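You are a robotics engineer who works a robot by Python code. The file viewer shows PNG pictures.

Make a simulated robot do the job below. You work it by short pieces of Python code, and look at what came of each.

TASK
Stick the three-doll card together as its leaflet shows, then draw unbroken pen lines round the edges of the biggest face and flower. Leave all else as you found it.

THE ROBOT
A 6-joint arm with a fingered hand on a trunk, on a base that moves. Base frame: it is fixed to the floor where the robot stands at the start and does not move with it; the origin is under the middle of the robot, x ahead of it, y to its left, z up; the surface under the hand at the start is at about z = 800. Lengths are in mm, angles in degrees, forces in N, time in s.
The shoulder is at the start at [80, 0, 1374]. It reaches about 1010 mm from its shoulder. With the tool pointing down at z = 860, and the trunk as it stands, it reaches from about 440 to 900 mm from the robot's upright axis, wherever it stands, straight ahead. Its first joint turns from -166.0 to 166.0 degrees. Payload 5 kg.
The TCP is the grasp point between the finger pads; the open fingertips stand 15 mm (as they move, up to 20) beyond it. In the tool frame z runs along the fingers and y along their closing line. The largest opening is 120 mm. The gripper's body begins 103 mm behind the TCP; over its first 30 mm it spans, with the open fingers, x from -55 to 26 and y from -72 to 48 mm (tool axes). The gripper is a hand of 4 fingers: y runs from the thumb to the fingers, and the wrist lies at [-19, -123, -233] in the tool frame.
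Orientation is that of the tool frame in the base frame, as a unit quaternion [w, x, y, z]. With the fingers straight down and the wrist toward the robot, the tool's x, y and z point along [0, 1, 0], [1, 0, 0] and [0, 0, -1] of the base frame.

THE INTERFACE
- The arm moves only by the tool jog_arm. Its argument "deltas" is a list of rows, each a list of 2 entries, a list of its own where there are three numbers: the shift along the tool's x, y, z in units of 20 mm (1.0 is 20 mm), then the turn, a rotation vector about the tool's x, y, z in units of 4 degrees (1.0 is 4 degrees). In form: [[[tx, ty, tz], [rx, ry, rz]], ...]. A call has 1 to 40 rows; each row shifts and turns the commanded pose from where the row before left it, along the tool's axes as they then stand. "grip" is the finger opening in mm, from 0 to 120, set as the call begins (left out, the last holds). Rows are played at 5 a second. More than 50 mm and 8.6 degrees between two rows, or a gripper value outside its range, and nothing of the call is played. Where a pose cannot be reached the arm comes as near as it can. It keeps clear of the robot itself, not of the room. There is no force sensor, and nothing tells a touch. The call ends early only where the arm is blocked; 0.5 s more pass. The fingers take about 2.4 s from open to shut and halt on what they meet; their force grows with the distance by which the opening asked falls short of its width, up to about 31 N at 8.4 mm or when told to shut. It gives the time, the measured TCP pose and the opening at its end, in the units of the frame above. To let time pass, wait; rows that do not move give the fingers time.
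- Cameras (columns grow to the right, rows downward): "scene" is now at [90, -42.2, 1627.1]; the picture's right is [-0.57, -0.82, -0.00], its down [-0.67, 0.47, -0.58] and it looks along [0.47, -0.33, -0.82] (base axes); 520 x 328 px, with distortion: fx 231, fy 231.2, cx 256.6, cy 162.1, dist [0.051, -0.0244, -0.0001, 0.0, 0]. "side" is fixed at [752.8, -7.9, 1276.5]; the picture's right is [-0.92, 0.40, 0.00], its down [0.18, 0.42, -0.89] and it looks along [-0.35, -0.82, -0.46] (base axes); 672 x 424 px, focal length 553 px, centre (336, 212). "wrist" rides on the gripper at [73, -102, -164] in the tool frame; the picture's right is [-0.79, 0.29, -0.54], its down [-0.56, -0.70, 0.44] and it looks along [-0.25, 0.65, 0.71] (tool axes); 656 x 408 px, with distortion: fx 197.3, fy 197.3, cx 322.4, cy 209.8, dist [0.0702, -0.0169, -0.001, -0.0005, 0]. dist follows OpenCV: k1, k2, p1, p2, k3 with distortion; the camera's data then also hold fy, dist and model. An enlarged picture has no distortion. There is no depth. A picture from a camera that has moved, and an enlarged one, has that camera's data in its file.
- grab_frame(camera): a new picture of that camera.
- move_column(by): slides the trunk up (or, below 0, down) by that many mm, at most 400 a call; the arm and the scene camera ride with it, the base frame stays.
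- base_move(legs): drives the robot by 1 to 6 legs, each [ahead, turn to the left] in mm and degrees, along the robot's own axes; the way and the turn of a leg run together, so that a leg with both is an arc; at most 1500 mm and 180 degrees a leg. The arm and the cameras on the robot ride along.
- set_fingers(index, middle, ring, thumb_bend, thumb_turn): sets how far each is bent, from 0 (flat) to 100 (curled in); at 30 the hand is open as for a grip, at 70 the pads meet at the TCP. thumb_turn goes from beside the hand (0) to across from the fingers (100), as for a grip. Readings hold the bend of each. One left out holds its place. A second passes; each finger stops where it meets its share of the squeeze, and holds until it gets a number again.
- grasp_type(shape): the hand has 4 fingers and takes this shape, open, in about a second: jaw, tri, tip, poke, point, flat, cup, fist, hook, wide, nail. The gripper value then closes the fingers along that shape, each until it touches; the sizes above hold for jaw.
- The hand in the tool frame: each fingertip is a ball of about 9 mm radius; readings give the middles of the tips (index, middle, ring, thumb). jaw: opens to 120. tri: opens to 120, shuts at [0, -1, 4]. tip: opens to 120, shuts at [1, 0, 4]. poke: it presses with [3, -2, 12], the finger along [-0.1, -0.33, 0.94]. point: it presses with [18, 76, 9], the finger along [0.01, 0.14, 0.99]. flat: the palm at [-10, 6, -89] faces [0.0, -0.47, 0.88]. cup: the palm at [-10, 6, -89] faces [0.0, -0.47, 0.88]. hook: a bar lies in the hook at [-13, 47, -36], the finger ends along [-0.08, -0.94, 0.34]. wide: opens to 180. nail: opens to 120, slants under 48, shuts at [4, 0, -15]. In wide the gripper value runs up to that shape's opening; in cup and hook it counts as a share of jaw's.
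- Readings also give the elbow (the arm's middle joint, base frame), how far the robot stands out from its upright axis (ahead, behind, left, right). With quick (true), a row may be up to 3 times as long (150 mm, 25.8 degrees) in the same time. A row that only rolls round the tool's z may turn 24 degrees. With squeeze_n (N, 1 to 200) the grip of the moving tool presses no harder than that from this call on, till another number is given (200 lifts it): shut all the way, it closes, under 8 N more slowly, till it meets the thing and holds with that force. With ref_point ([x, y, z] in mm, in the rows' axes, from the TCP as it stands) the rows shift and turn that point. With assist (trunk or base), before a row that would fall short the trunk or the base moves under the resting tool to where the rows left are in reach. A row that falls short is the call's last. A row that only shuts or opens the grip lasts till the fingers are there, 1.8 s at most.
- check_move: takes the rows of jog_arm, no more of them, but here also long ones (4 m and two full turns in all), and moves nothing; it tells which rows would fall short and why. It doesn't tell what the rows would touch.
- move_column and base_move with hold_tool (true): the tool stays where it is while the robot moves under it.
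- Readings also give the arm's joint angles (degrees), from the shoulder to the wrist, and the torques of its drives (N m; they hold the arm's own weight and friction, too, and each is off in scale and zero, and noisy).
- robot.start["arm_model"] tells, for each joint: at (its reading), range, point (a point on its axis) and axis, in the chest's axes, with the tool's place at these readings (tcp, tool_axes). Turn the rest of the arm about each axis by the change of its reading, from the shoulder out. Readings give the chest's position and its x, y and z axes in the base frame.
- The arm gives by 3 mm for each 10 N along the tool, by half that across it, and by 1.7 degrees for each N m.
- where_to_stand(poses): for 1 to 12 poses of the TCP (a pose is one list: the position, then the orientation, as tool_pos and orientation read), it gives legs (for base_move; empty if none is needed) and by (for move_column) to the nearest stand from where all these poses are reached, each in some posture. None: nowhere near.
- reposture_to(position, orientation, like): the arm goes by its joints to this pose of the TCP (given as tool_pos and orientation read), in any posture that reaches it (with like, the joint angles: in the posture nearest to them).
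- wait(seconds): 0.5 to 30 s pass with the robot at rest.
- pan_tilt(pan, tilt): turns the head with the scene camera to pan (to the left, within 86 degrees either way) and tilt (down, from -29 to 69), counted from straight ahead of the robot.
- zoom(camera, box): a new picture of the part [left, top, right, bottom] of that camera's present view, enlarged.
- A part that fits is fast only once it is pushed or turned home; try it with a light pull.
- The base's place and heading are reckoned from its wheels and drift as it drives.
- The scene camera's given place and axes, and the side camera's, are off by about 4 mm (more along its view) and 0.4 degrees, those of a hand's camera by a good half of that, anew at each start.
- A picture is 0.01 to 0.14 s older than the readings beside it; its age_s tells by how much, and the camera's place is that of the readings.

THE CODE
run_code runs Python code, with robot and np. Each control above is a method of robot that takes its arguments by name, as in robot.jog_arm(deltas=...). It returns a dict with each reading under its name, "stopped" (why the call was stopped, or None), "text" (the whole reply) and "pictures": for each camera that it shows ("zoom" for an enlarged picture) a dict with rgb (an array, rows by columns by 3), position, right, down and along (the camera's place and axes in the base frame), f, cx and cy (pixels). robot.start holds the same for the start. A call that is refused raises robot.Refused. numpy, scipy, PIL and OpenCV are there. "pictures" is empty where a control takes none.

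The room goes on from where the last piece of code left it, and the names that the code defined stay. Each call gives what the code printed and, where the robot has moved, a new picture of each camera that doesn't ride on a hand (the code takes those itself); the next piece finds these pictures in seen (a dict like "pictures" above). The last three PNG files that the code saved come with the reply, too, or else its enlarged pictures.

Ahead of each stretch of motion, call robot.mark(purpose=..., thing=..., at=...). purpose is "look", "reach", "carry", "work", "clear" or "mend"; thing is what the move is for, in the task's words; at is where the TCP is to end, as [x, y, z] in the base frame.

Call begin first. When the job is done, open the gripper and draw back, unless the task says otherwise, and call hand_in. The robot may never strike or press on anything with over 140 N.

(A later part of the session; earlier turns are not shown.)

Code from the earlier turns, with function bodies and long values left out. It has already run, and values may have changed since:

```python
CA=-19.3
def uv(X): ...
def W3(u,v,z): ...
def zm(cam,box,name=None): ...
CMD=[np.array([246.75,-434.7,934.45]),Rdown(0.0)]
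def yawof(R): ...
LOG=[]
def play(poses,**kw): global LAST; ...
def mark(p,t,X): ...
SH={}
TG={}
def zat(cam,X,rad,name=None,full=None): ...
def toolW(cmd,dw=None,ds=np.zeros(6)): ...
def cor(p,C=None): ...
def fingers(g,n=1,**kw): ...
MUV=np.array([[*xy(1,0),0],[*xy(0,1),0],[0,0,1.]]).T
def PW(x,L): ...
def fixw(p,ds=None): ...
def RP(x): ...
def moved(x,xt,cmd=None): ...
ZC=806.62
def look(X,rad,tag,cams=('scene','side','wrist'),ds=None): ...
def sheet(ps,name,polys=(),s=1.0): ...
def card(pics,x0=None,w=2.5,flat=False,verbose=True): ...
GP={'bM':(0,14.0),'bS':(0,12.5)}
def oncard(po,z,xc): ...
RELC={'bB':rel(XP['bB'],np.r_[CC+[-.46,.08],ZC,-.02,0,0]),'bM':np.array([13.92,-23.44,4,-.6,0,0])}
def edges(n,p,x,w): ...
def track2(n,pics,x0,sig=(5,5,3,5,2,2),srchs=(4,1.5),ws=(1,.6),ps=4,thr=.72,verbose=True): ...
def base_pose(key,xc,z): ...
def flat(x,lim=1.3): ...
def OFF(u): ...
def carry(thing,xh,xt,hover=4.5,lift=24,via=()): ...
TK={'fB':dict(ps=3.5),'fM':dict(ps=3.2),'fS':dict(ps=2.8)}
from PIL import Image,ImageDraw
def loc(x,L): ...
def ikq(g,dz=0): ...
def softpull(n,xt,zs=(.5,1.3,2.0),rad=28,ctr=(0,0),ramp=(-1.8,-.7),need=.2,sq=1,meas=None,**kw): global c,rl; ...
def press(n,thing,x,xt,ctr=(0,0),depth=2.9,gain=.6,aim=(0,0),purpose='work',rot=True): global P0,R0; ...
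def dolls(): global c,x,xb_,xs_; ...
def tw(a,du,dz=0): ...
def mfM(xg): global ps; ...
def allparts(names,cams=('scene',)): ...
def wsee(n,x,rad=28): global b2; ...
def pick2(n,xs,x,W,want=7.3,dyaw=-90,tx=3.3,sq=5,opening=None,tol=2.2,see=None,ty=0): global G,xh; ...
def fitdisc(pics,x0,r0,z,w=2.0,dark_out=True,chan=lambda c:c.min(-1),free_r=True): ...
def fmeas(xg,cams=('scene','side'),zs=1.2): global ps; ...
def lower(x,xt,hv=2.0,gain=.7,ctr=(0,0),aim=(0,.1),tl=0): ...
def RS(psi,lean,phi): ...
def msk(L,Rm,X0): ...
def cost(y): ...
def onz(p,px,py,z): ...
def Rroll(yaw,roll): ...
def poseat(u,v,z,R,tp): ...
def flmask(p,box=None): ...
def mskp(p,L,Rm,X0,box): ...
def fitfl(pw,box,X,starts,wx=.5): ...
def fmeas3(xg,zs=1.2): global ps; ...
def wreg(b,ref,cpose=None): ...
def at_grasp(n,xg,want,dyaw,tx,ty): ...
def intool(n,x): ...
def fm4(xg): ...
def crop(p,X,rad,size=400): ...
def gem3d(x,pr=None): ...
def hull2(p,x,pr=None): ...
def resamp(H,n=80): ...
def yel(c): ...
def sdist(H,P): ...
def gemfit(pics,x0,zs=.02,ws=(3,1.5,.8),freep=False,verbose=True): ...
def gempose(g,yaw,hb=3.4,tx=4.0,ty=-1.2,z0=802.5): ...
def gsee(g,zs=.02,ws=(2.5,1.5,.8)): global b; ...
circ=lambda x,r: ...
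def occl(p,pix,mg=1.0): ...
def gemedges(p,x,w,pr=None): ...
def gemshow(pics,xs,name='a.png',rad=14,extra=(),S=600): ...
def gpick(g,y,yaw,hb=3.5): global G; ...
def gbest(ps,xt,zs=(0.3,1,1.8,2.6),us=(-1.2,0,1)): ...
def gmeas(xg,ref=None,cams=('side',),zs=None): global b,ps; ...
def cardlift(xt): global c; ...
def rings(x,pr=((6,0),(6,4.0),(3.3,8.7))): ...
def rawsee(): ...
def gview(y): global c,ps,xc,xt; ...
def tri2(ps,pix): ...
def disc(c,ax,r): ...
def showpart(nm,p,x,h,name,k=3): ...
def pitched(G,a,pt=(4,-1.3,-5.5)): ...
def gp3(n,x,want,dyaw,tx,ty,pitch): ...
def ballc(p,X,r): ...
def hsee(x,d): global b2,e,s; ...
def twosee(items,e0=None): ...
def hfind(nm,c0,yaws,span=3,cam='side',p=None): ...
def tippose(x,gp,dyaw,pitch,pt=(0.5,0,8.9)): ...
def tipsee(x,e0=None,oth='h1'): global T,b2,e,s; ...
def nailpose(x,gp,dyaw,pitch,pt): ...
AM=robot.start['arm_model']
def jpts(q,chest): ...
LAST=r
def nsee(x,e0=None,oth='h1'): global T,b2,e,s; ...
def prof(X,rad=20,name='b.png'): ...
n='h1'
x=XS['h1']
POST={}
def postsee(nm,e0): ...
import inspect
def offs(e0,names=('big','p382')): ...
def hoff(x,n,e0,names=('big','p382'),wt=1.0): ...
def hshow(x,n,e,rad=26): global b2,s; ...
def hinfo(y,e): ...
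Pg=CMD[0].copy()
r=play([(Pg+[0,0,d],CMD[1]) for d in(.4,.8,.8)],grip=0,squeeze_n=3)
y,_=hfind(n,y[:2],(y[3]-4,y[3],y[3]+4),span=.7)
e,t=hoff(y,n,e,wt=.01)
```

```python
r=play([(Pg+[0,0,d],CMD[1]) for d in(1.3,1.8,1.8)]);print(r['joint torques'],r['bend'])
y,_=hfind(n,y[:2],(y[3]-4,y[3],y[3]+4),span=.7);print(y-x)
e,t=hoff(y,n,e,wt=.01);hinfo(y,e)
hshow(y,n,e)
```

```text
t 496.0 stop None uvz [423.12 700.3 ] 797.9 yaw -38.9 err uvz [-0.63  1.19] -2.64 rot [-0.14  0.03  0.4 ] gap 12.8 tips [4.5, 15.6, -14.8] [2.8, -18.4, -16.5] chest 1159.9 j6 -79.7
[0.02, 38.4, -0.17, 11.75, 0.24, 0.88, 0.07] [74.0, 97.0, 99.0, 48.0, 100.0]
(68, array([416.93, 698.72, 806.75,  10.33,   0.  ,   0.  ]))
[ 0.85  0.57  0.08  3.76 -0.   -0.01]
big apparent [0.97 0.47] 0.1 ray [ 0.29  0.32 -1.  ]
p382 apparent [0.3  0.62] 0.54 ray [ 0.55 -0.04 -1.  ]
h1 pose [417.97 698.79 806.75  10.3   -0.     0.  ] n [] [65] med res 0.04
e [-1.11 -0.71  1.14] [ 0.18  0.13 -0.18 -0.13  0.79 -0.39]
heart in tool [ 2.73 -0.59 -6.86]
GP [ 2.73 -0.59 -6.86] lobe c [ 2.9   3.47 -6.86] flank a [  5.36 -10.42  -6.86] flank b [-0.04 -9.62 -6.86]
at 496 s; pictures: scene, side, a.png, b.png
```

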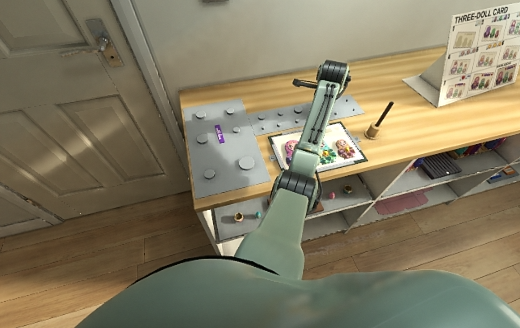

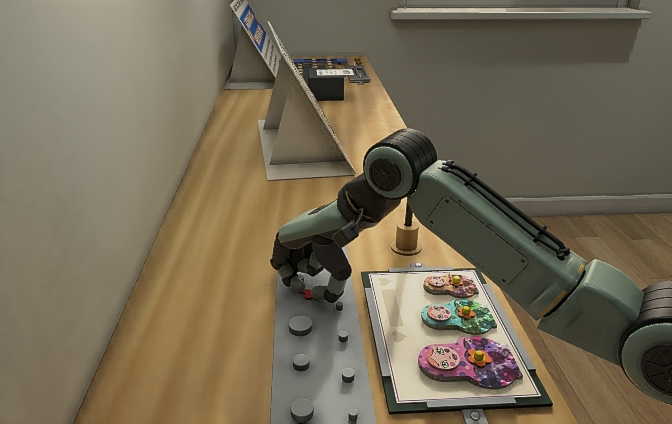

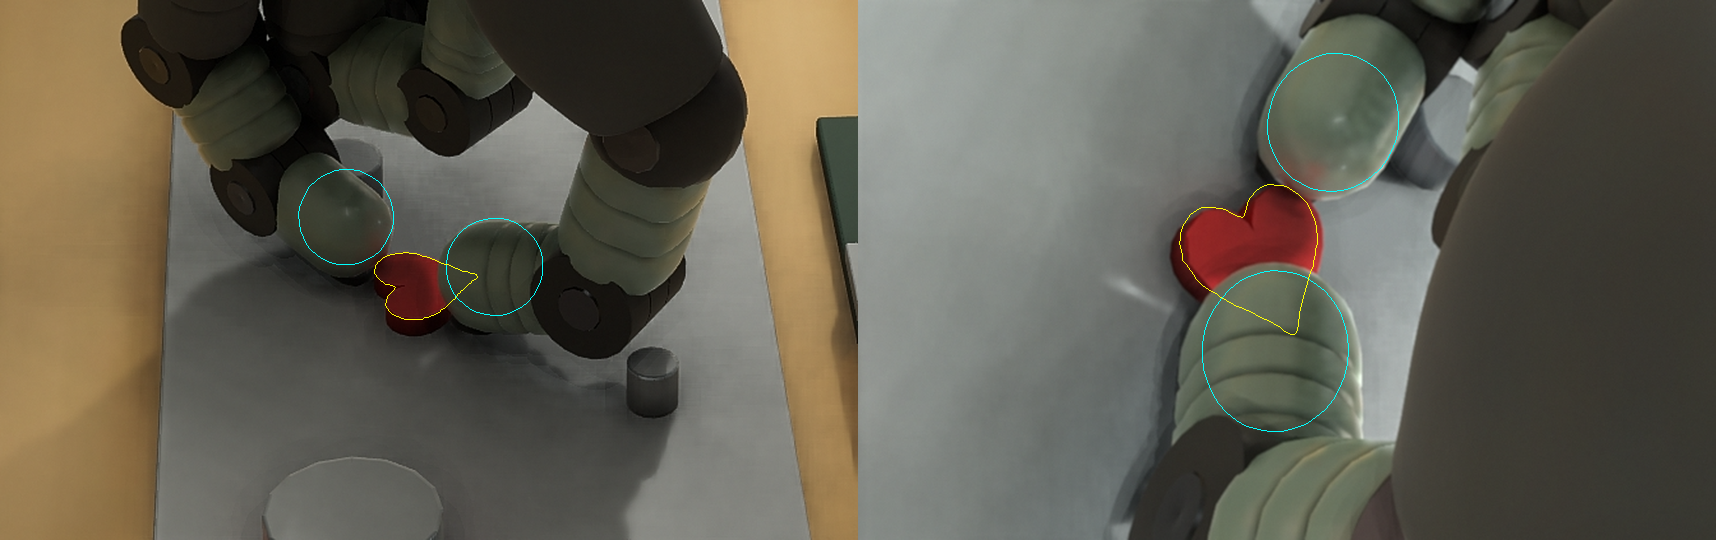

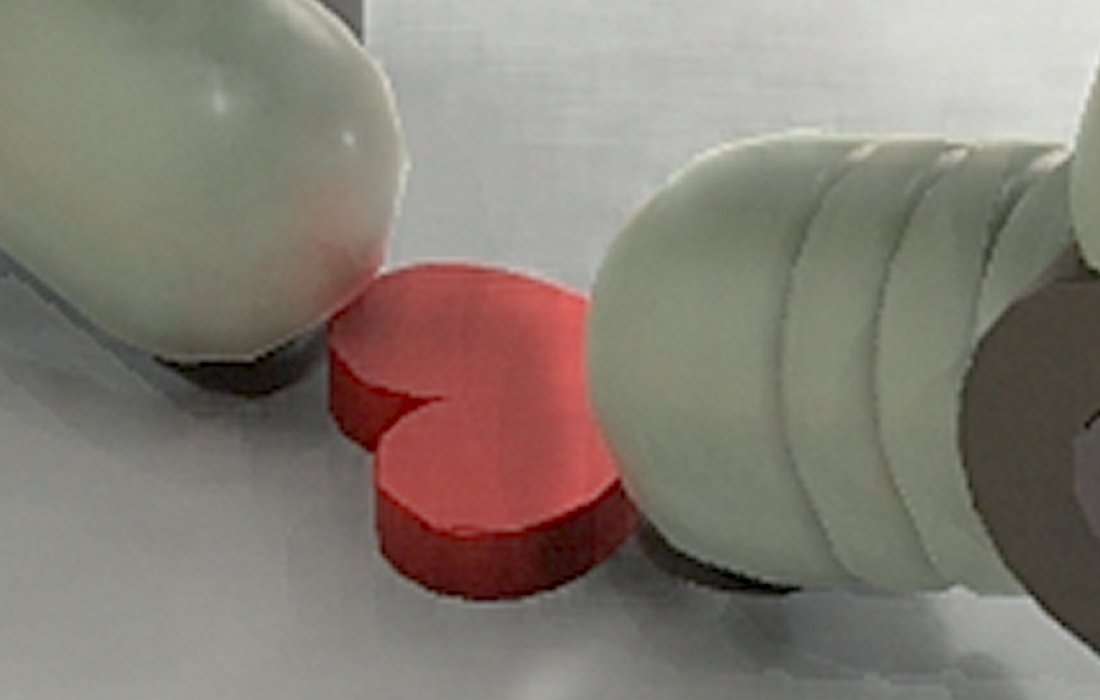

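```python
for l in LOG[-62:-34]:
    print(l[2]['time'],uv(l[0]).round(1),l[0][2].round(1),round(yawof(l[1])-CA,1),l[2]['finger_gap'],l[2]['fingertips'][0],l[2]['fingertips'][3],l[2]['joint torques'][1],l[2]['joint torques'][3])
def br(p,X,rad,size=800,g=.55,m=150):return np.clip(255*(crop(p,X,rad,size)[0]/m)**g,0,255).astype(np.uint8)
Xl=PW(y,(8,6.5))-[0,0,1]
pw=fixw(zat('wrist',Xl,14),np.r_[MUV@e,0,0,0]);psd=zat('side',Xl,14)
Image.fromarray(np.hstack([br(pw,Xl,16),br(psd,Xl,16)])).save('a.png')
```

```text
397.5 [  3.7 576.1] 810.2 -59.9 14.7 [4.2, 17.2, -14.3] [3.1, -17.8, -15.8] 21.0 8.54
398.5 [  3.2 576.7] 799.3 -59.9 14.7 [4.2, 17.2, -14.3] [3.1, -17.8, -15.8] 21.04 9.7
399.8 [  3.2 576.7] 799.3 -59.9 4.4 [5.1, 10.9, -14.3] [2.7, -13.8, -16.4] 20.48 9.04
403.3 [265.9 495.6] 815.5 -47.9 3.9 [5.1, 10.9, -14.3] [2.8, -14.0, -16.4] 19.0 9.34
404.0 [266.6 495.3] 813.3 -47.9 3.9 [5.1, 10.9, -14.3] [2.8, -14.0, -16.4] 18.6 9.96
405.7 [266.9 495.1] 808.1 -47.9 5.4 [4.8, 10.2, -15.2] [2.6, -13.9, -16.5] 16.7 7.38
407.0 [266.9 495.1] 811.8 -47.9 4.1 [4.7, 10.7, -14.4] [2.6, -13.9, -16.5] 19.13 9.4
407.8 [266.9 495.1] 812.6 -47.9 4.3 [4.7, 10.7, -14.4] [2.6, -13.9, -16.5] 19.32 9.03
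408.6 [266.4 495. ] 810.3 -47.9 4.9 [4.7, 10.7, -14.4] [2.6, -13.9, -16.5] 18.72 8.39
409.9 [266.4 495. ] 810.3 -47.9 9.3 [5.7, 13.8, -13.6] [3.2, -15.8, -17.9] 19.62 9.49
410.8 [265.2 496.3] 811.5 -47.9 9.4 [5.4, 14.6, -14.6] [3.2, -15.8, -17.9] 19.02 10.25
411.9 [265.2 496.3] 811.5 -47.9 4.8 [5.4, 11.0, -14.9] [3.1, -12.9, -17.3] 20.07 9.13
413.1 [265.2 496.3] 808.8 -47.9 5.6 [5.4, 11.0, -14.9] [3.1, -12.9, -17.3] 16.58 8.17
414.3 [265.2 496.3] 812.3 -47.9 4.4 [5.7, 11.4, -13.8] [3.1, -12.9, -17.3] 19.44 9.52
416.4 [265.4 495.8] 807.1 -47.9 5.5 [5.6, 10.9, -15.3] [3.1, -12.9, -17.3] 15.03 6.78
417.9 [265.4 495.8] 811.9 -47.9 3.8 [4.9, 11.7, -15.3] [3.0, -13.1, -15.4] 19.97 9.55
419.4 [265.4 495.8] 807.7 -47.9 5.1 [5.3, 11.2, -14.7] [2.3, -12.9, -16.3] 16.62 7.67
420.5 [265.5 495.5] 809.9 -47.9 4.1 [5.2, 11.5, -14.4] [3.0, -13.7, -16.1] 18.19 8.69
421.8 [265.5 495.5] 809.9 -47.9 9.0 [4.7, 13.9, -14.2] [2.5, -14.9, -16.4] 19.38 10.12
422.6 [265.5 495.5] 811.2 -47.9 9.0 [4.7, 13.9, -14.2] [2.5, -14.9, -16.4] 20.85 9.14
423.6 [264.8 495.5] 811.3 -47.9 5.1 [5.6, 10.6, -15.3] [2.1, -13.1, -17.1] 18.75 9.69
423.9 [264.8 495.5] 811.3 -47.9 5.1 [5.6, 10.6, -15.3] [2.1, -13.1, -17.1] 18.96 9.94
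424.8 [265.1 495.2] 812.4 -47.9 5.2 [5.6, 10.6, -15.3] [2.1, -13.1, -17.1] 20.06 10.1
429.7 [556.1 688. ] 812.7 -40.5 18.1 [4.6, 18.7, -15.3] [1.6, -19.3, -16.6] 42.81 11.91
430.9 [557.4 686.5] 800.0 -40.5 18.1 [4.6, 18.7, -15.3] [1.6, -19.3, -16.6] 43.14 10.86
431.5 [557.  686.8] 798.5 -40.5 18.1 [4.6, 18.7, -15.3] [1.6, -19.3, -16.6] 42.78 11.5
432.6 [557.  686.8] 798.5 -40.5 13.1 [5.9, 16.3, -14.4] [3.0, -16.0, -17.6] 42.13 9.94
434.3 [557.  686.8] 801.5 -40.5 0.2 [6.2, 6.0, -13.6] [3.3, -9.0, -17.1] 42.82 11.38
at 496 s; pictures: a.png
```

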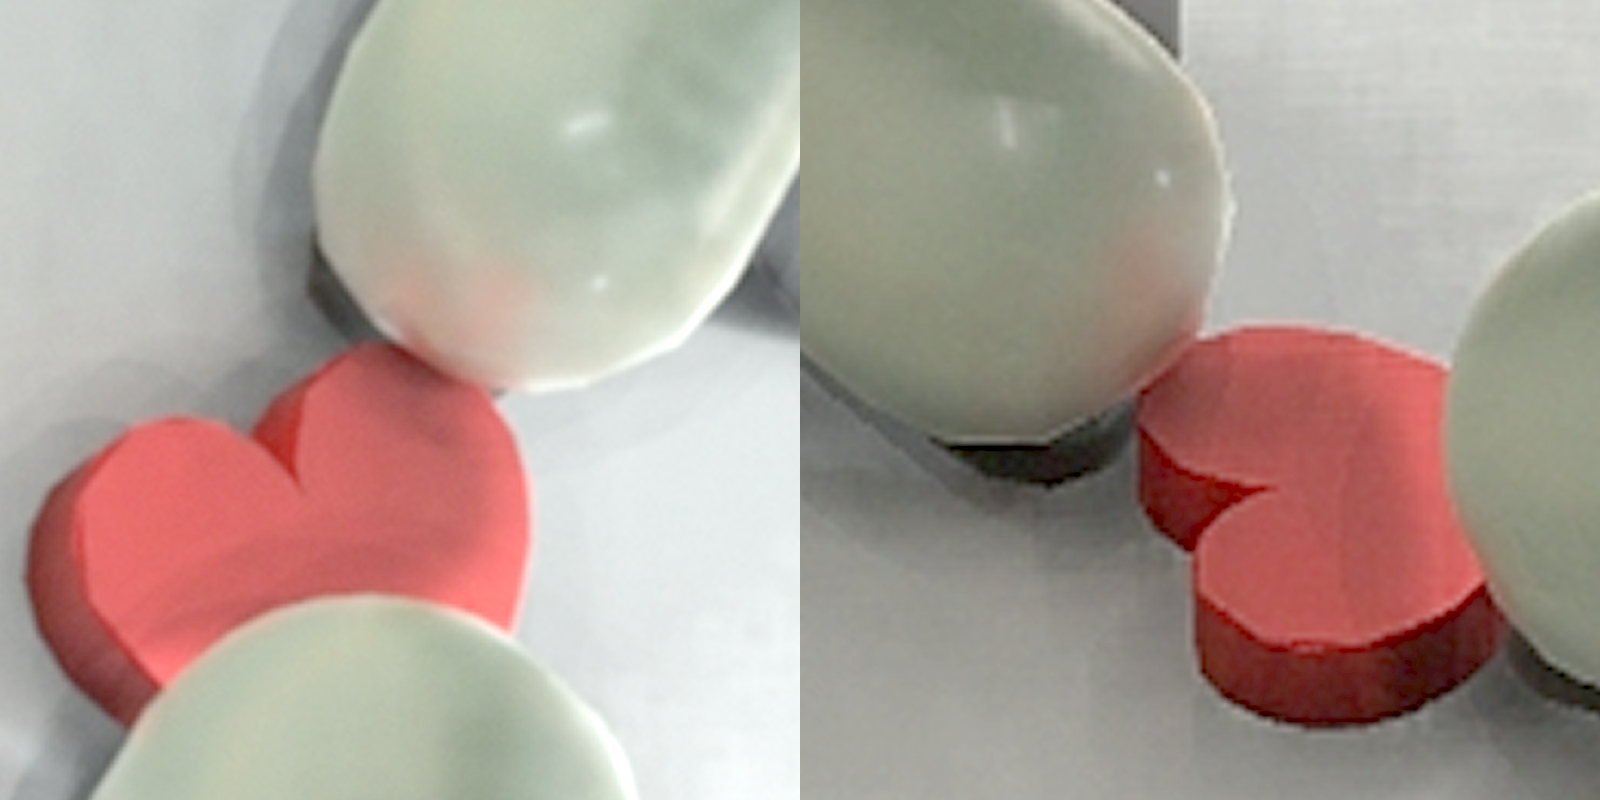

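```python
def uncrop(p,X,rad,pts,size=800):
    _,c,k=crop(p,X,rad,size);return [(c[0]-k+2*k*a/size,c[1]-k+2*k*b/size) for a,b in pts]
T=toolW(CMD);Tp=T[0]+MUV@e
# heart landmarks (notch) to check the two cameras against each other
for nm,a_,b_ in [('notch',(300,487),(470,490)),('nailcorner',(309,287),(250,487)),('nail back',(313,238),(135,440))]:
    X,rs=tri2([pw,psd],[uncrop(pw,Xl,16,[a_])[0],uncrop(psd,Xl,16,[b_])[0]]);print(nm,uv(X),X[2].round(2),'tool',T[1].T@(X-Tp),rs)
print('notch model',T[1].T@(PW(y,(0,6.0))-Tp))
for z in(802.5,803.5,804.5):
    print(z,[np.round(T[1].T@(W3(*onz(psd,*q,z),z)-Tp),1) for q in uncrop(psd,Xl,16,[(250,487),(300,468),(335,440)])],[np.round(T[1].T@(W3(*onz(pw,*q,z),z)-Tp),1) for q in uncrop(pw,Xl,16,[(309,287),(345,325),(378,343),(500,395)])])
print(np.round([T[1].T@(P-Tp) for P in PW(y,SH[n][::4])],1)[:,:2].tolist())
```

```text
notch [418.23 703.87] 805.12 tool [ 5.73  1.42 -5.22] [np.float64(0.06), np.float64(0.06)]
nailcorner [423.82 712.63] 801.78 tool [ 6.97 11.74 -1.89] [np.float64(0.11), np.float64(0.11)]
nail back [425.91 716.04] 801.64 tool [ 7.52 15.7  -1.75] [np.float64(1.31), np.float64(1.31)]
notch model [ 8.04  0.49 -6.86]
802.5 [array([ 7.8, 11. , -2.6]), array([ 5.6, 10.2, -2.6]), array([ 3.3, 10.2, -2.6])] [array([ 7.3, 11.4, -2.6]), array([ 5.2, 10.8, -2.6]), array([ 3.6, 10.9, -2.6]), array([-2.3, 12.2, -2.6])]
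803.5 [array([ 8.9, 10.1, -3.6]), array([ 6.7,  9.3, -3.6]), array([ 4.4,  9.3, -3.6])] [array([ 7.7, 10.6, -3.6]), array([ 5.6, 10.1, -3.6]), array([ 4. , 10.2, -3.6]), array([-1.8, 11.4, -3.6])]
804.5 [array([10. ,  9.2, -4.6]), array([ 7.8,  8.4, -4.6]), array([ 5.5,  8.4, -4.6])] [array([ 8.1,  9.9, -4.6]), array([ 6.1,  9.4, -4.6]), array([ 4.4,  9.5, -4.6]), array([-1.4, 10.7, -4.6])]
[[14.5, -2.0], [15.2, -4.1], [15.2, -6.2], [14.3, -8.2], [12.7, -9.5], [10.8, -10.4], [8.6, -10.5], [6.4, -10.4], [4.3, -10.2], [2.1, -9.9], [-0.0, -9.6], [-2.2, -9.7], [-3.9, -8.9], [-3.6, -6.8], [-3.3, -4.6], [-3.3, -2.5], [-3.2, -0.3], [-3.1, 1.9], [-2.7, 4.0], [-1.9, 6.0], [-0.5, 7.6], [1.4, 8.6], [3.6, 8.7], [5.6, 7.9], [7.2, 6.5], [8.2, 4.6], [8.3, 2.4], [8.8, 0.7], [11.0, 0.4], [13.0, -0.5]]
at 496 s; pictures: none, as the robot has not moved
```

```python
ims=[br(zat('side',Xl,14),PW(y,(0,0)),20,530)]
Xh=PW(y,(0,0))
for d in(2.3,2.8):
    r=play([(Pg+[0,0,d],CMD[1])]*2);print(r['joint torques'],r['bend'])
    ims.append(br(zat('side',Xl,14),Xh,20,530))
    y2,_=hfind(n,y[:2],(y[3]-4,y[3],y[3]+4),span=.7);print(y2-y)
    if abs(y2[3]-y[3])>5 or r['finger_gap']<9:break
Image.fromarray(np.hstack(ims)).save('a.png')
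```

```text
t 496.5 stop None uvz [422.76 701.03] 800.4 yaw -38.9 err uvz [-0.99  1.91] -0.64 rot [-0.25 -0.    0.41] gap 12.8 tips [4.8, 13.7, -14.5] [2.8, -18.4, -16.5] chest 1159.9 j6 -79.8
[0.74, 37.11, -0.53, 10.41, 0.13, 0.91, -0.04] [74.0, 97.0, 99.0, 48.0, 100.0]
(70, array([417.99, 699.35, 806.75,  15.95,   0.  ,   0.  ]))
[ 1.06  0.64  0.    5.62  0.   -0.  ]
at 497 s; pictures: scene, side, a.png
```

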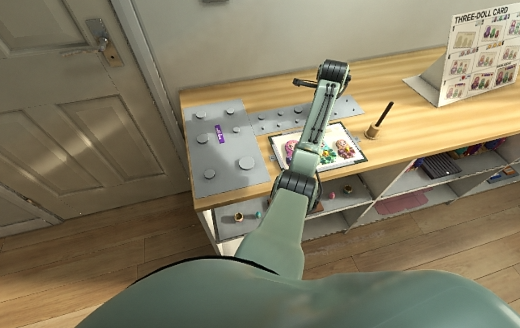

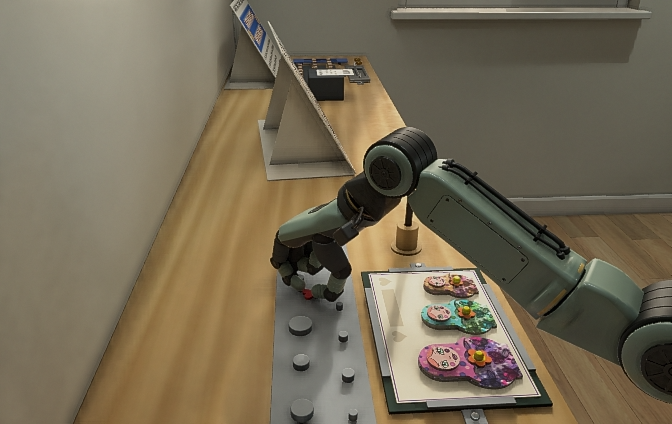

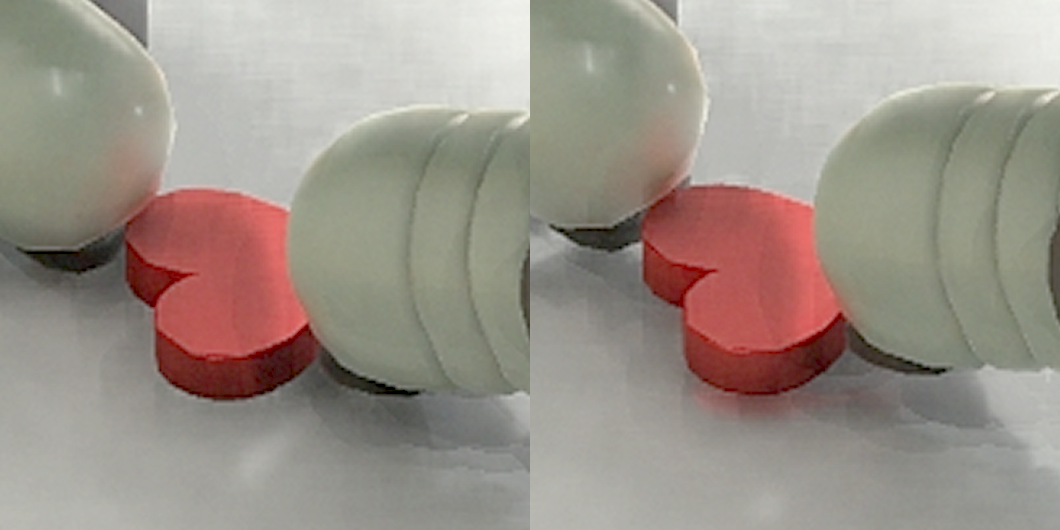

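```python
A_,B_=offs(e,('big',));print(A_,B_)
Xl=PW(y2,(8,6.5))-[0,0,1]
pw=fixw(zat('wrist',Xl,14),np.r_[MUV@e,0,0,0]);psd=zat('side',Xl,14)
Image.fromarray(np.hstack([br(pw,Xh,20),br(psd,Xh,20)])).save('a.png')
hinfo(y2,e)
```

```text
big apparent [ 0.45 -0.16] 0.1 ray [ 0.28  0.32 -1.  ]
[[1, 0, np.float64(0.28478624415090864)], [0, 1, np.float64(0.3206065021149225)]] [np.float64(-0.44625837252385736), np.float64(0.16086224308867259)]
GP [ 2.59  0.63 -6.36] lobe c [ 3.15  4.66 -6.36] flank a [ 4.24 -9.41 -6.36] flank b [-1.05 -8.08 -6.36]
at 497 s; pictures: a.png
```

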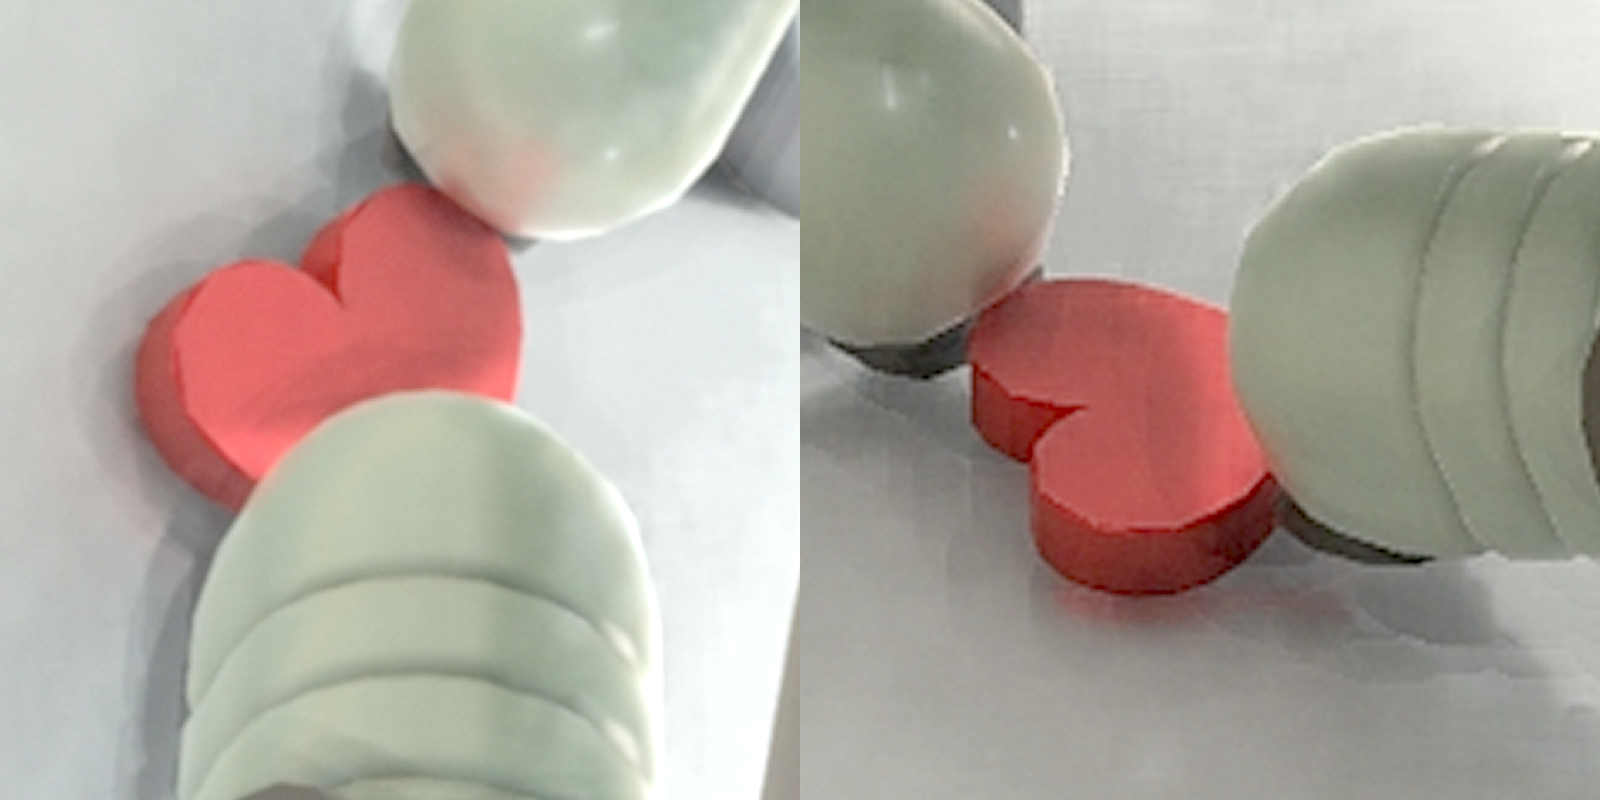

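```python
ims=[br(zat('side',Xl,14),Xh,20,530)];y=y2.copy()
for d in(2.9,3.6):
    r=play([(Pg+[0,0,d],CMD[1])]*2);print(r['joint torques'],r['bend'])
    ims.append(br(zat('side',Xl,14),Xh,20,530))
    y2,_=hfind(n,y2[:2]+[.7,0],(y2[3]-4,y2[3],y2[3]+4),span=.7);print(y2-y)
    if abs(y2[3]-y[3])>5 or r['finger_gap']<9:break
Image.fromarray(np.hstack(ims)).save('a.png')
```

```text
t 497.0 stop None uvz [422.89 700.96] 800.2 yaw -38.9 err uvz [-0.86  1.85] -1.44 rot [-0.39  0.08  0.4 ] gap 12.7 tips [4.8, 13.7, -14.5] [2.8, -18.4, -16.5] chest 1159.9 j6 -79.8
[0.33, 37.51, -0.16, 10.82, 0.16, 0.91, 0.02] [74.0, 97.0, 99.0, 48.0, 100.0]
(72, array([418.  , 699.36, 806.75,  16.02,   0.  ,   0.  ]))
[ 0.01  0.01 -0.    0.06 -0.    0.  ]
t 497.5 stop None uvz [423.14 701.16] 800.9 yaw -38.9 err uvz [-0.61  2.04] -1.44 rot [-0.25 -0.    0.41] gap 12.7 tips [4.8, 13.7, -14.5] [2.8, -18.4, -16.5] chest 1159.9 j6 -79.8
[0.68, 38.34, -0.54, 10.35, 0.23, 0.81, -0.08] [74.0, 97.0, 99.0, 48.0, 100.0]
(72, array([418.7 , 699.41, 806.75,  16.11,   0.  ,   0.  ]))
[ 0.71  0.05 -0.    0.15 -0.    0.  ]
at 498 s; pictures: scene, side, a.png
```

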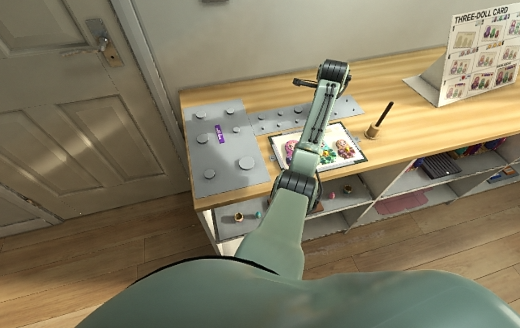

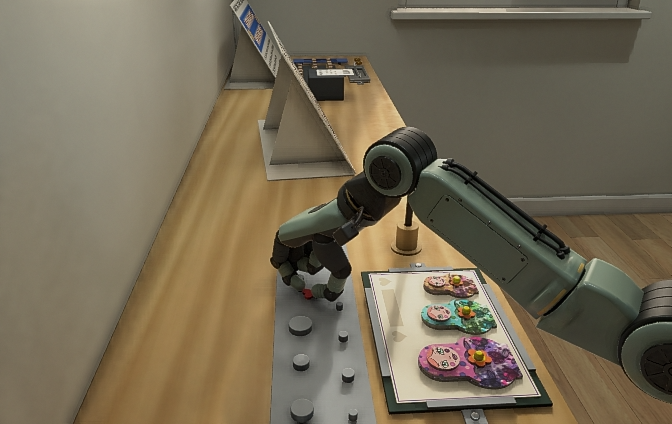

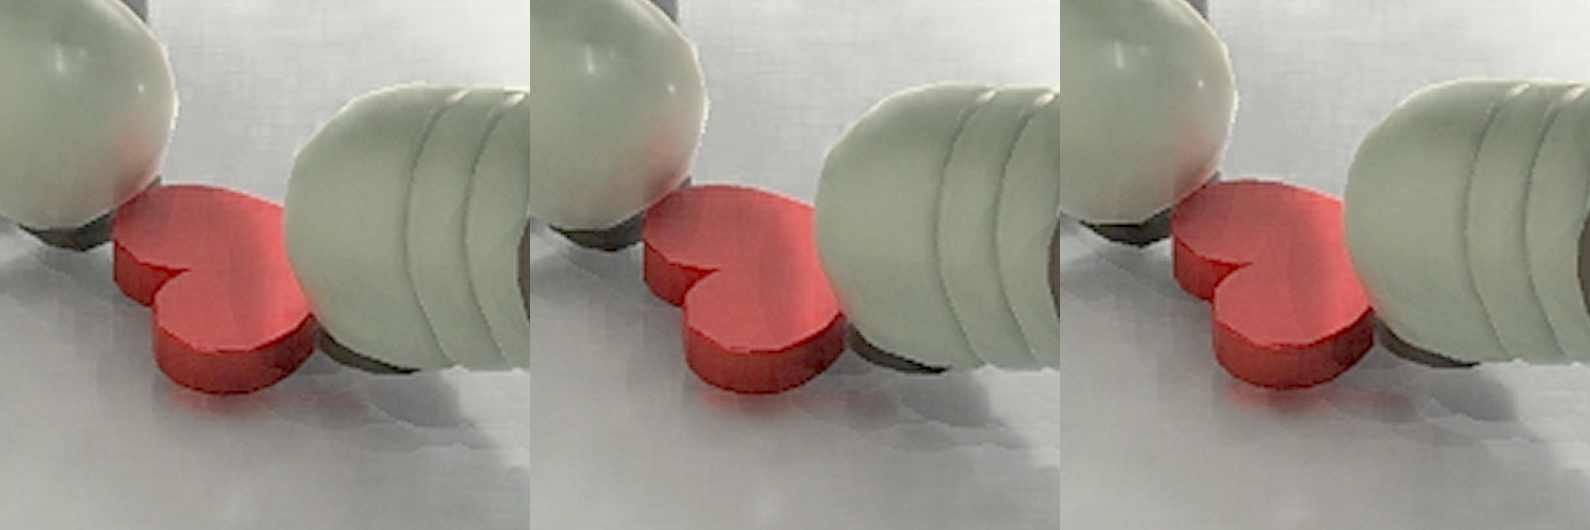

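```python
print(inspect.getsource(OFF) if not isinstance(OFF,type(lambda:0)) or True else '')
T=toolW(CMD);pw=fixw(zat('wrist',PW(y2,(0,0)),24))
xh=y2.copy();xh[2]=T[0][2]+5.8;xh[:2]=[418.5,699.0]
best=None
for du in(-1.5,0,1.5):
  for dv in(-1.5,0,1.5):
    q=track2(n,[pw],xh+[du,dv,0,0,0,0],sig=(8,8,.005,5,.001,.001),srchs=(),ws=(1.5,.8,.5),verbose=False);m=len(edges(n,pw,q,.3)[0])
    if best is None or m>best[0]:best=(m,q)
xh=best[1];print(best,'GP in tool',T[1].T@(PW(xh,GP[n])-T[0]))
HIN=(T[1].T@(MUV@xh[:3]-T[0]),T[1].T@RP(xh))
c=card([zm('side',[355,262,565,424])],flat=True);xc=np.r_[c[:2],ZC,c[3],0,0];xt=oncard(TG['h1'],ZC+4.2,xc);print(xt,OFF(xt[0]))
E=moved(flat(xh),xt+[0,0,5,0,0,0]-OFF(xt[0]));print(uv(E[0]),E[0][2],yawof(E[1])-CA,ikq(E))
```

```text
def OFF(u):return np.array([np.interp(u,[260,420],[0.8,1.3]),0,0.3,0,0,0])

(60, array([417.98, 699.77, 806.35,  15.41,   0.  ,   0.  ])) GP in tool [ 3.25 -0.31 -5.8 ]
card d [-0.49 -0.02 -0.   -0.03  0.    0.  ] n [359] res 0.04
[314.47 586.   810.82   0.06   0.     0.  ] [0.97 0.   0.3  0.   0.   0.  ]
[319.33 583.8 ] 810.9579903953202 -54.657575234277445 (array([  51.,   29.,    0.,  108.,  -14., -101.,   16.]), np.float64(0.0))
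at 498 s; pictures: 2414_zoom.png, 2415_zoom.png
```

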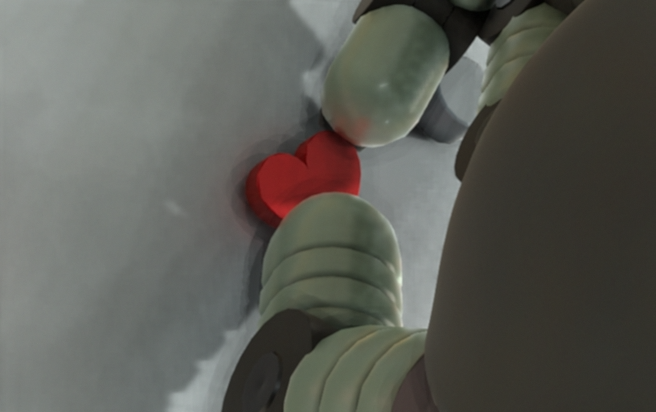

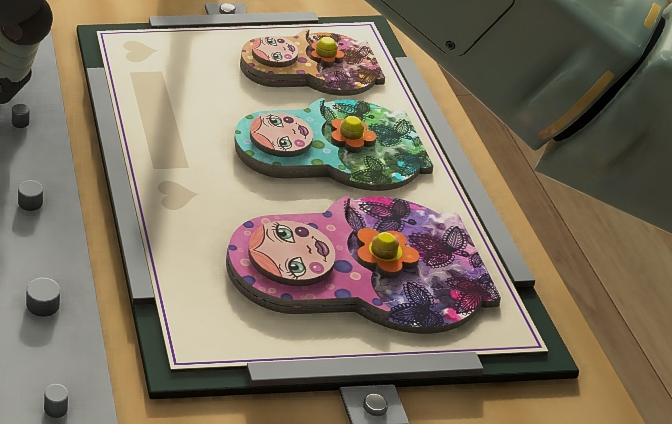

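```python
print(AM['range']);q,_=ikq(E);print(np.c_[uv(jpts(q,LAST['chest position'])),jpts(q,LAST['chest position'])[:,2]].round(0))
r=carry('heart',xh,xt,hover=4.5,lift=26);print(r['joint angles'],r['joint torques'])
def held(HIN):
    T=toolW(CMD);P=T[0]+T[1]@HIN[0];R=T[1]@HIN[1];Rl=MUV.T@R;yw=np.degrees(np.arctan2(Rl[1,0],Rl[0,0]));return np.array([*uv(P),P[2],yw,0,0])
xg=held(HIN);print(xg)
ps=look(PW(xg,(0,0)),24,'h');sheet(ps,'a.png',[(PW(xg,SH[n]),'yellow'),(PW(xt-[0,0,4.2,0,0,0],SH[n]),'cyan')],1.2)
```

```text
[[-164.0, 164.0], [-66.0, 124.0], [0.0, 0.0], [2.0, 147.0], [-164.0, 164.0], [-115.0, 115.0], [-172.0, 172.0]]
[[ -26.   75. 1265.]
 [ -26.   75. 1160.]
 [   5.  125. 1053.]
 [  95.  272.  823.]
 [ 149.  359.  876.]
 [ 232.  493. 1045.]
 [ 267.  518.  990.]]
t 500.2 stop None uvz [319.63 583.75] 807.6 yaw -54.26 err uvz [ 0.29 -0.06] -2.86 rot [-0.33 -0.18  0.4 ] gap 12.7 tips [4.8, 13.7, -14.5] [2.8, -18.4, -16.5] chest 1159.9 j6 -100.7
[50.6, 28.5, 0.0, 107.9, -14.1, -100.7, 15.9] [-0.09, 28.44, 0.04, 8.89, -0.29, 0.85, 0.05]
[313.5  586.   815.02   0.06   0.     0.  ]
at 500 s; pictures: scene, side, a.png
```

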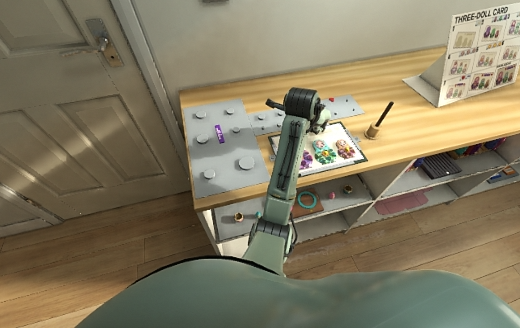

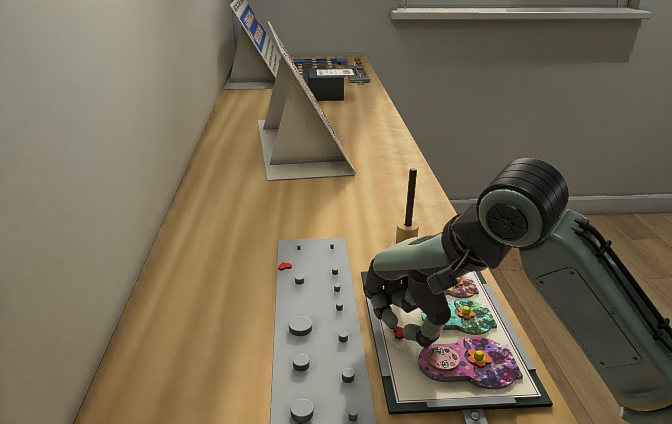

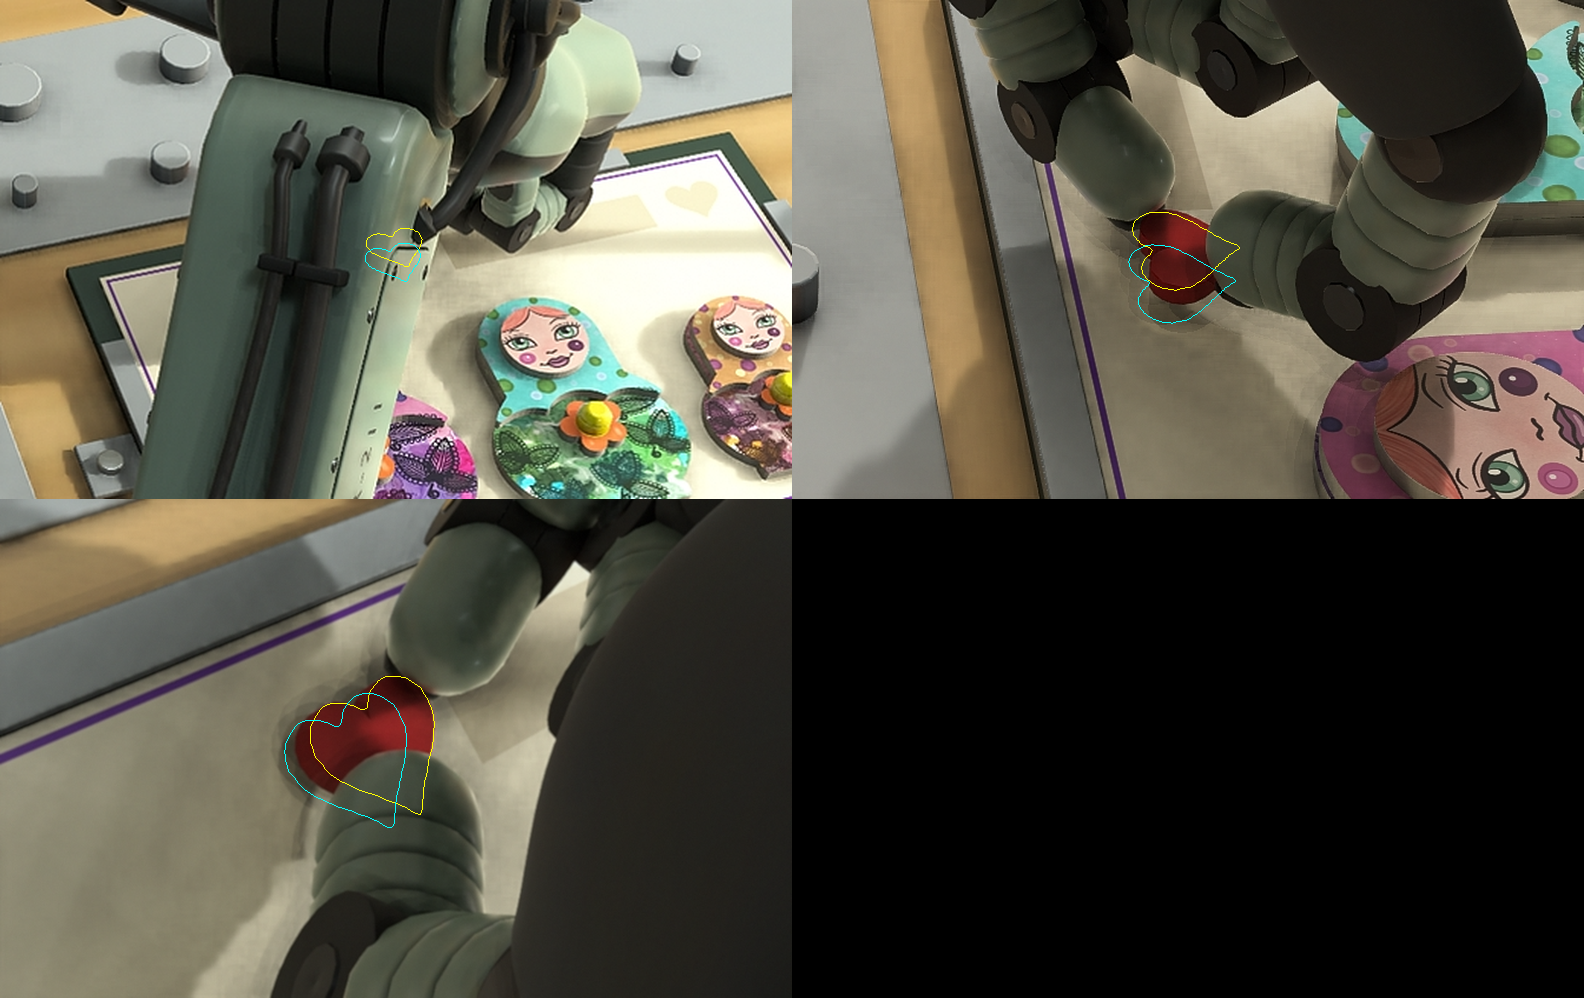

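```python
full=robot.grab_frame(camera='wrist')['pictures']['wrist'];Image.fromarray(full['rgb']).resize((1312,816),Image.LANCZOS).save('b.png')
print(TK, list(RELC.keys()))
def refsee(ref,e0):
    x0=base_pose(ref,xc,ZC+RELC[ref][2]);X=PW(x0,(0,0));p=fixw(zat('wrist',X,28));d=MUV.T@(X-cor(p)['position']);d=d/-d[2]
    y=x0.copy();y[:2]-=e0[:2]+d[:2]*e0[2];y=track2(ref,[p],y,sig=(5,5,.01,1,.001,.001),**TK.get(ref,{}));print(ref,'apparent',(y-x0)[:4],'ray',d);return d,(y-x0)[:2],p,y
o=[refsee(k,np.array([0,-1,1.])) for k in('fB','flB')]
sheet([a[2] for a in o],'a.png',[(PW(a[3],SH[k]),'yellow') for a,k in zip(o,('fB','flB'))],1.2)
```

```text
{'fB': {'ps': 3.5}, 'fM': {'ps': 3.2}, 'fS': {'ps': 2.8}, 'flB': {'srchs': (), 'ws': (1.2, 0.8, 0.5)}, 'flM': {'srchs': (), 'ws': (1.2, 0.8, 0.5)}, 'flS': {'srchs': (), 'ws': (1.2, 0.8, 0.5)}, 'h1': {'srchs': (), 'ws': (1.2, 0.8, 0.5)}, 'h2': {'srchs': (), 'ws': (1.2, 0.8, 0.5)}, 'ban': {'ps': 3.5}} ['bB', 'bM', 'bS', 'scB', 'scM', 'scS', 'fB', 'fM', 'fS', 'flB', 'flM', 'flS', 'gS', 'gM', 'gB']
fB pose [259.33 544.72 818.62  -0.5   -0.    -0.  ] n [83] [101] med res 0.07
fB apparent [-0.    1.11  0.   -0.15] ray [ 0.44 -0.26 -1.  ]
flB pose [260.6  499.55 814.62  -0.2   -0.    -0.  ] n [] [192] med res 0.07
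flB apparent [-0.18  0.61  0.   -0.12] ray [ 0.44 -0.53 -1.  ]
at 500 s; pictures: b.png, a.png
```

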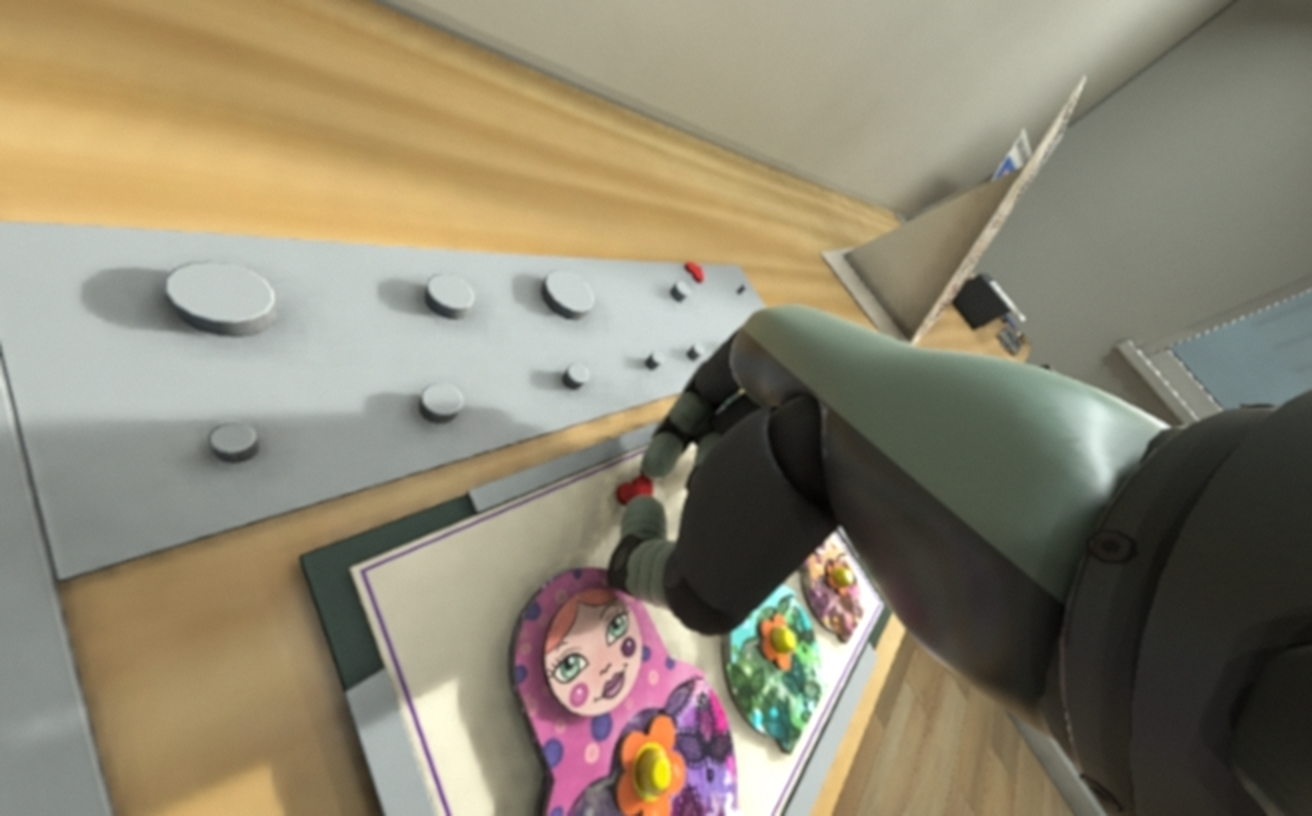

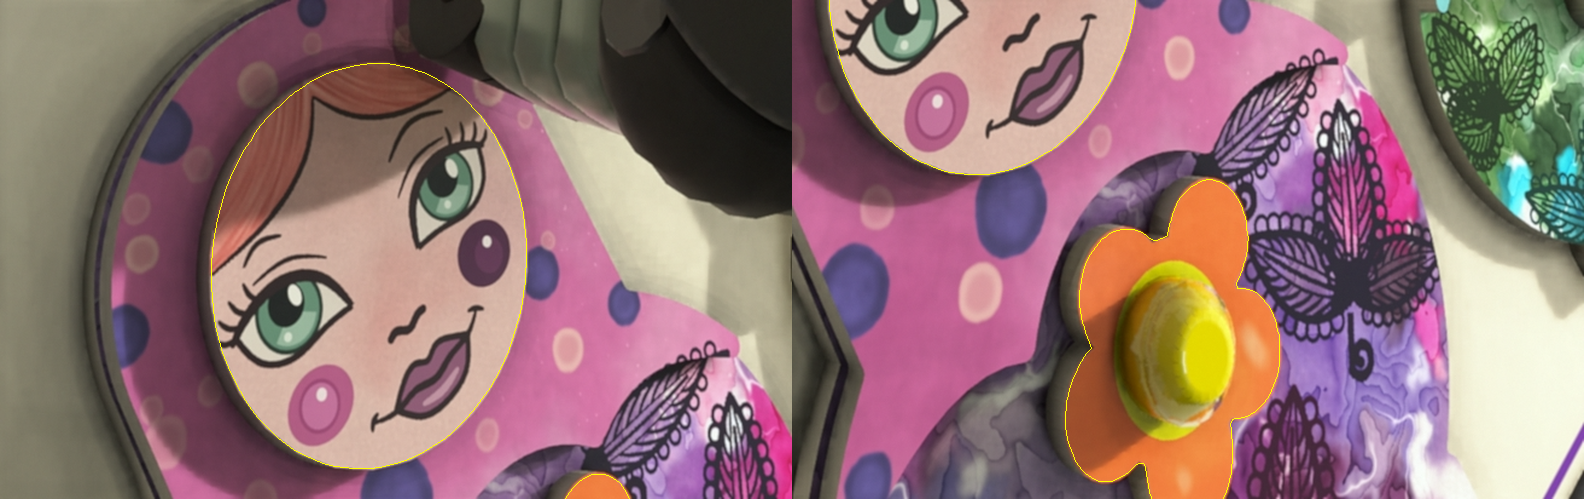

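```python
print(POST)
def handoff(refs,posts,e0):
    A=[];B=[]
    for k in refs:
        d,sh,_,_=refsee(k,e0);A+=[[1,0,d[0]],[0,1,d[1]]];B+=list(-sh)
    for k in posts:
        d,sh,_=postsee(k,e0);A+=[[1,0,d[0]],[0,1,d[1]]];B+=list(-sh)
    A=np.array(A);B=np.array(B);e=np.linalg.lstsq(A,B,rcond=None)[0];print('e',e,'res',A@e-B);return e
e=handoff(('fB','flB'),('big',),np.array([0,-1,0.]))
def hmeas(xg,e,zs=1.5):
    global ps
    X=PW(xg,(0,0));ps=[zat('side',X,20),fixw(zat('wrist',X,22),np.r_[MUV@e,0,0,0])]
    q=track2(n,ps,xg,sig=(5,5,zs,5,.5,.5),srchs=(),ws=(2,1.4,.8,.5));print('  off',q-xt);return q
x=hmeas(xg+np.r_[e,0,0,0],e);sheet(ps,'a.png',[(PW(x,SH[n]),'yellow')],1.2)
T=toolW(CMD);print('GP in tool',T[1].T@(PW(x,GP[n])-T[0]-MUV@e))
```

```text
{'big': (array([343.08, 713.92]), np.float64(15.206614095290607)), 'p382': (array([382.94, 659.  ]), np.float64(4.546518617547714)), 'p319': (array([317.92, 658.51]), np.float64(5.915007870181857)), 'p428': (array([427.81, 658.92]), np.float64(4.554539319057512)), 'p453': (array([452.76, 713.75]), np.float64(6.92625159500882)), 'p473': (array([472.72, 658.84]), np.float64(4.553269363983615))}
fB pose [259.33 544.72 818.62  -0.5   -0.    -0.  ] n [83] [102] med res 0.07
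fB apparent [-0.01  1.11  0.   -0.15] ray [ 0.44 -0.26 -1.  ]
flB pose [260.6  499.55 814.62  -0.21  -0.    -0.  ] n [] [193] med res 0.08
flB apparent [-0.18  0.61  0.   -0.12] ray [ 0.44 -0.53 -1.  ]
big apparent [-0.25 -0.22] 0.09 ray [ 0.94  0.8  -1.  ]
e [-0.3  -0.5   0.73] res [ 0.02  0.42 -0.15 -0.28  0.13 -0.14]
h1 pose [312.52 585.3  816.48   0.52   2.46   0.03] n [] [58, 61] med res 0.11
  off [-1.95 -0.7   5.66  0.45  2.46  0.03]
GP in tool [ 3.51 -0.97 -6.59]
at 500 s; pictures: a.png
```

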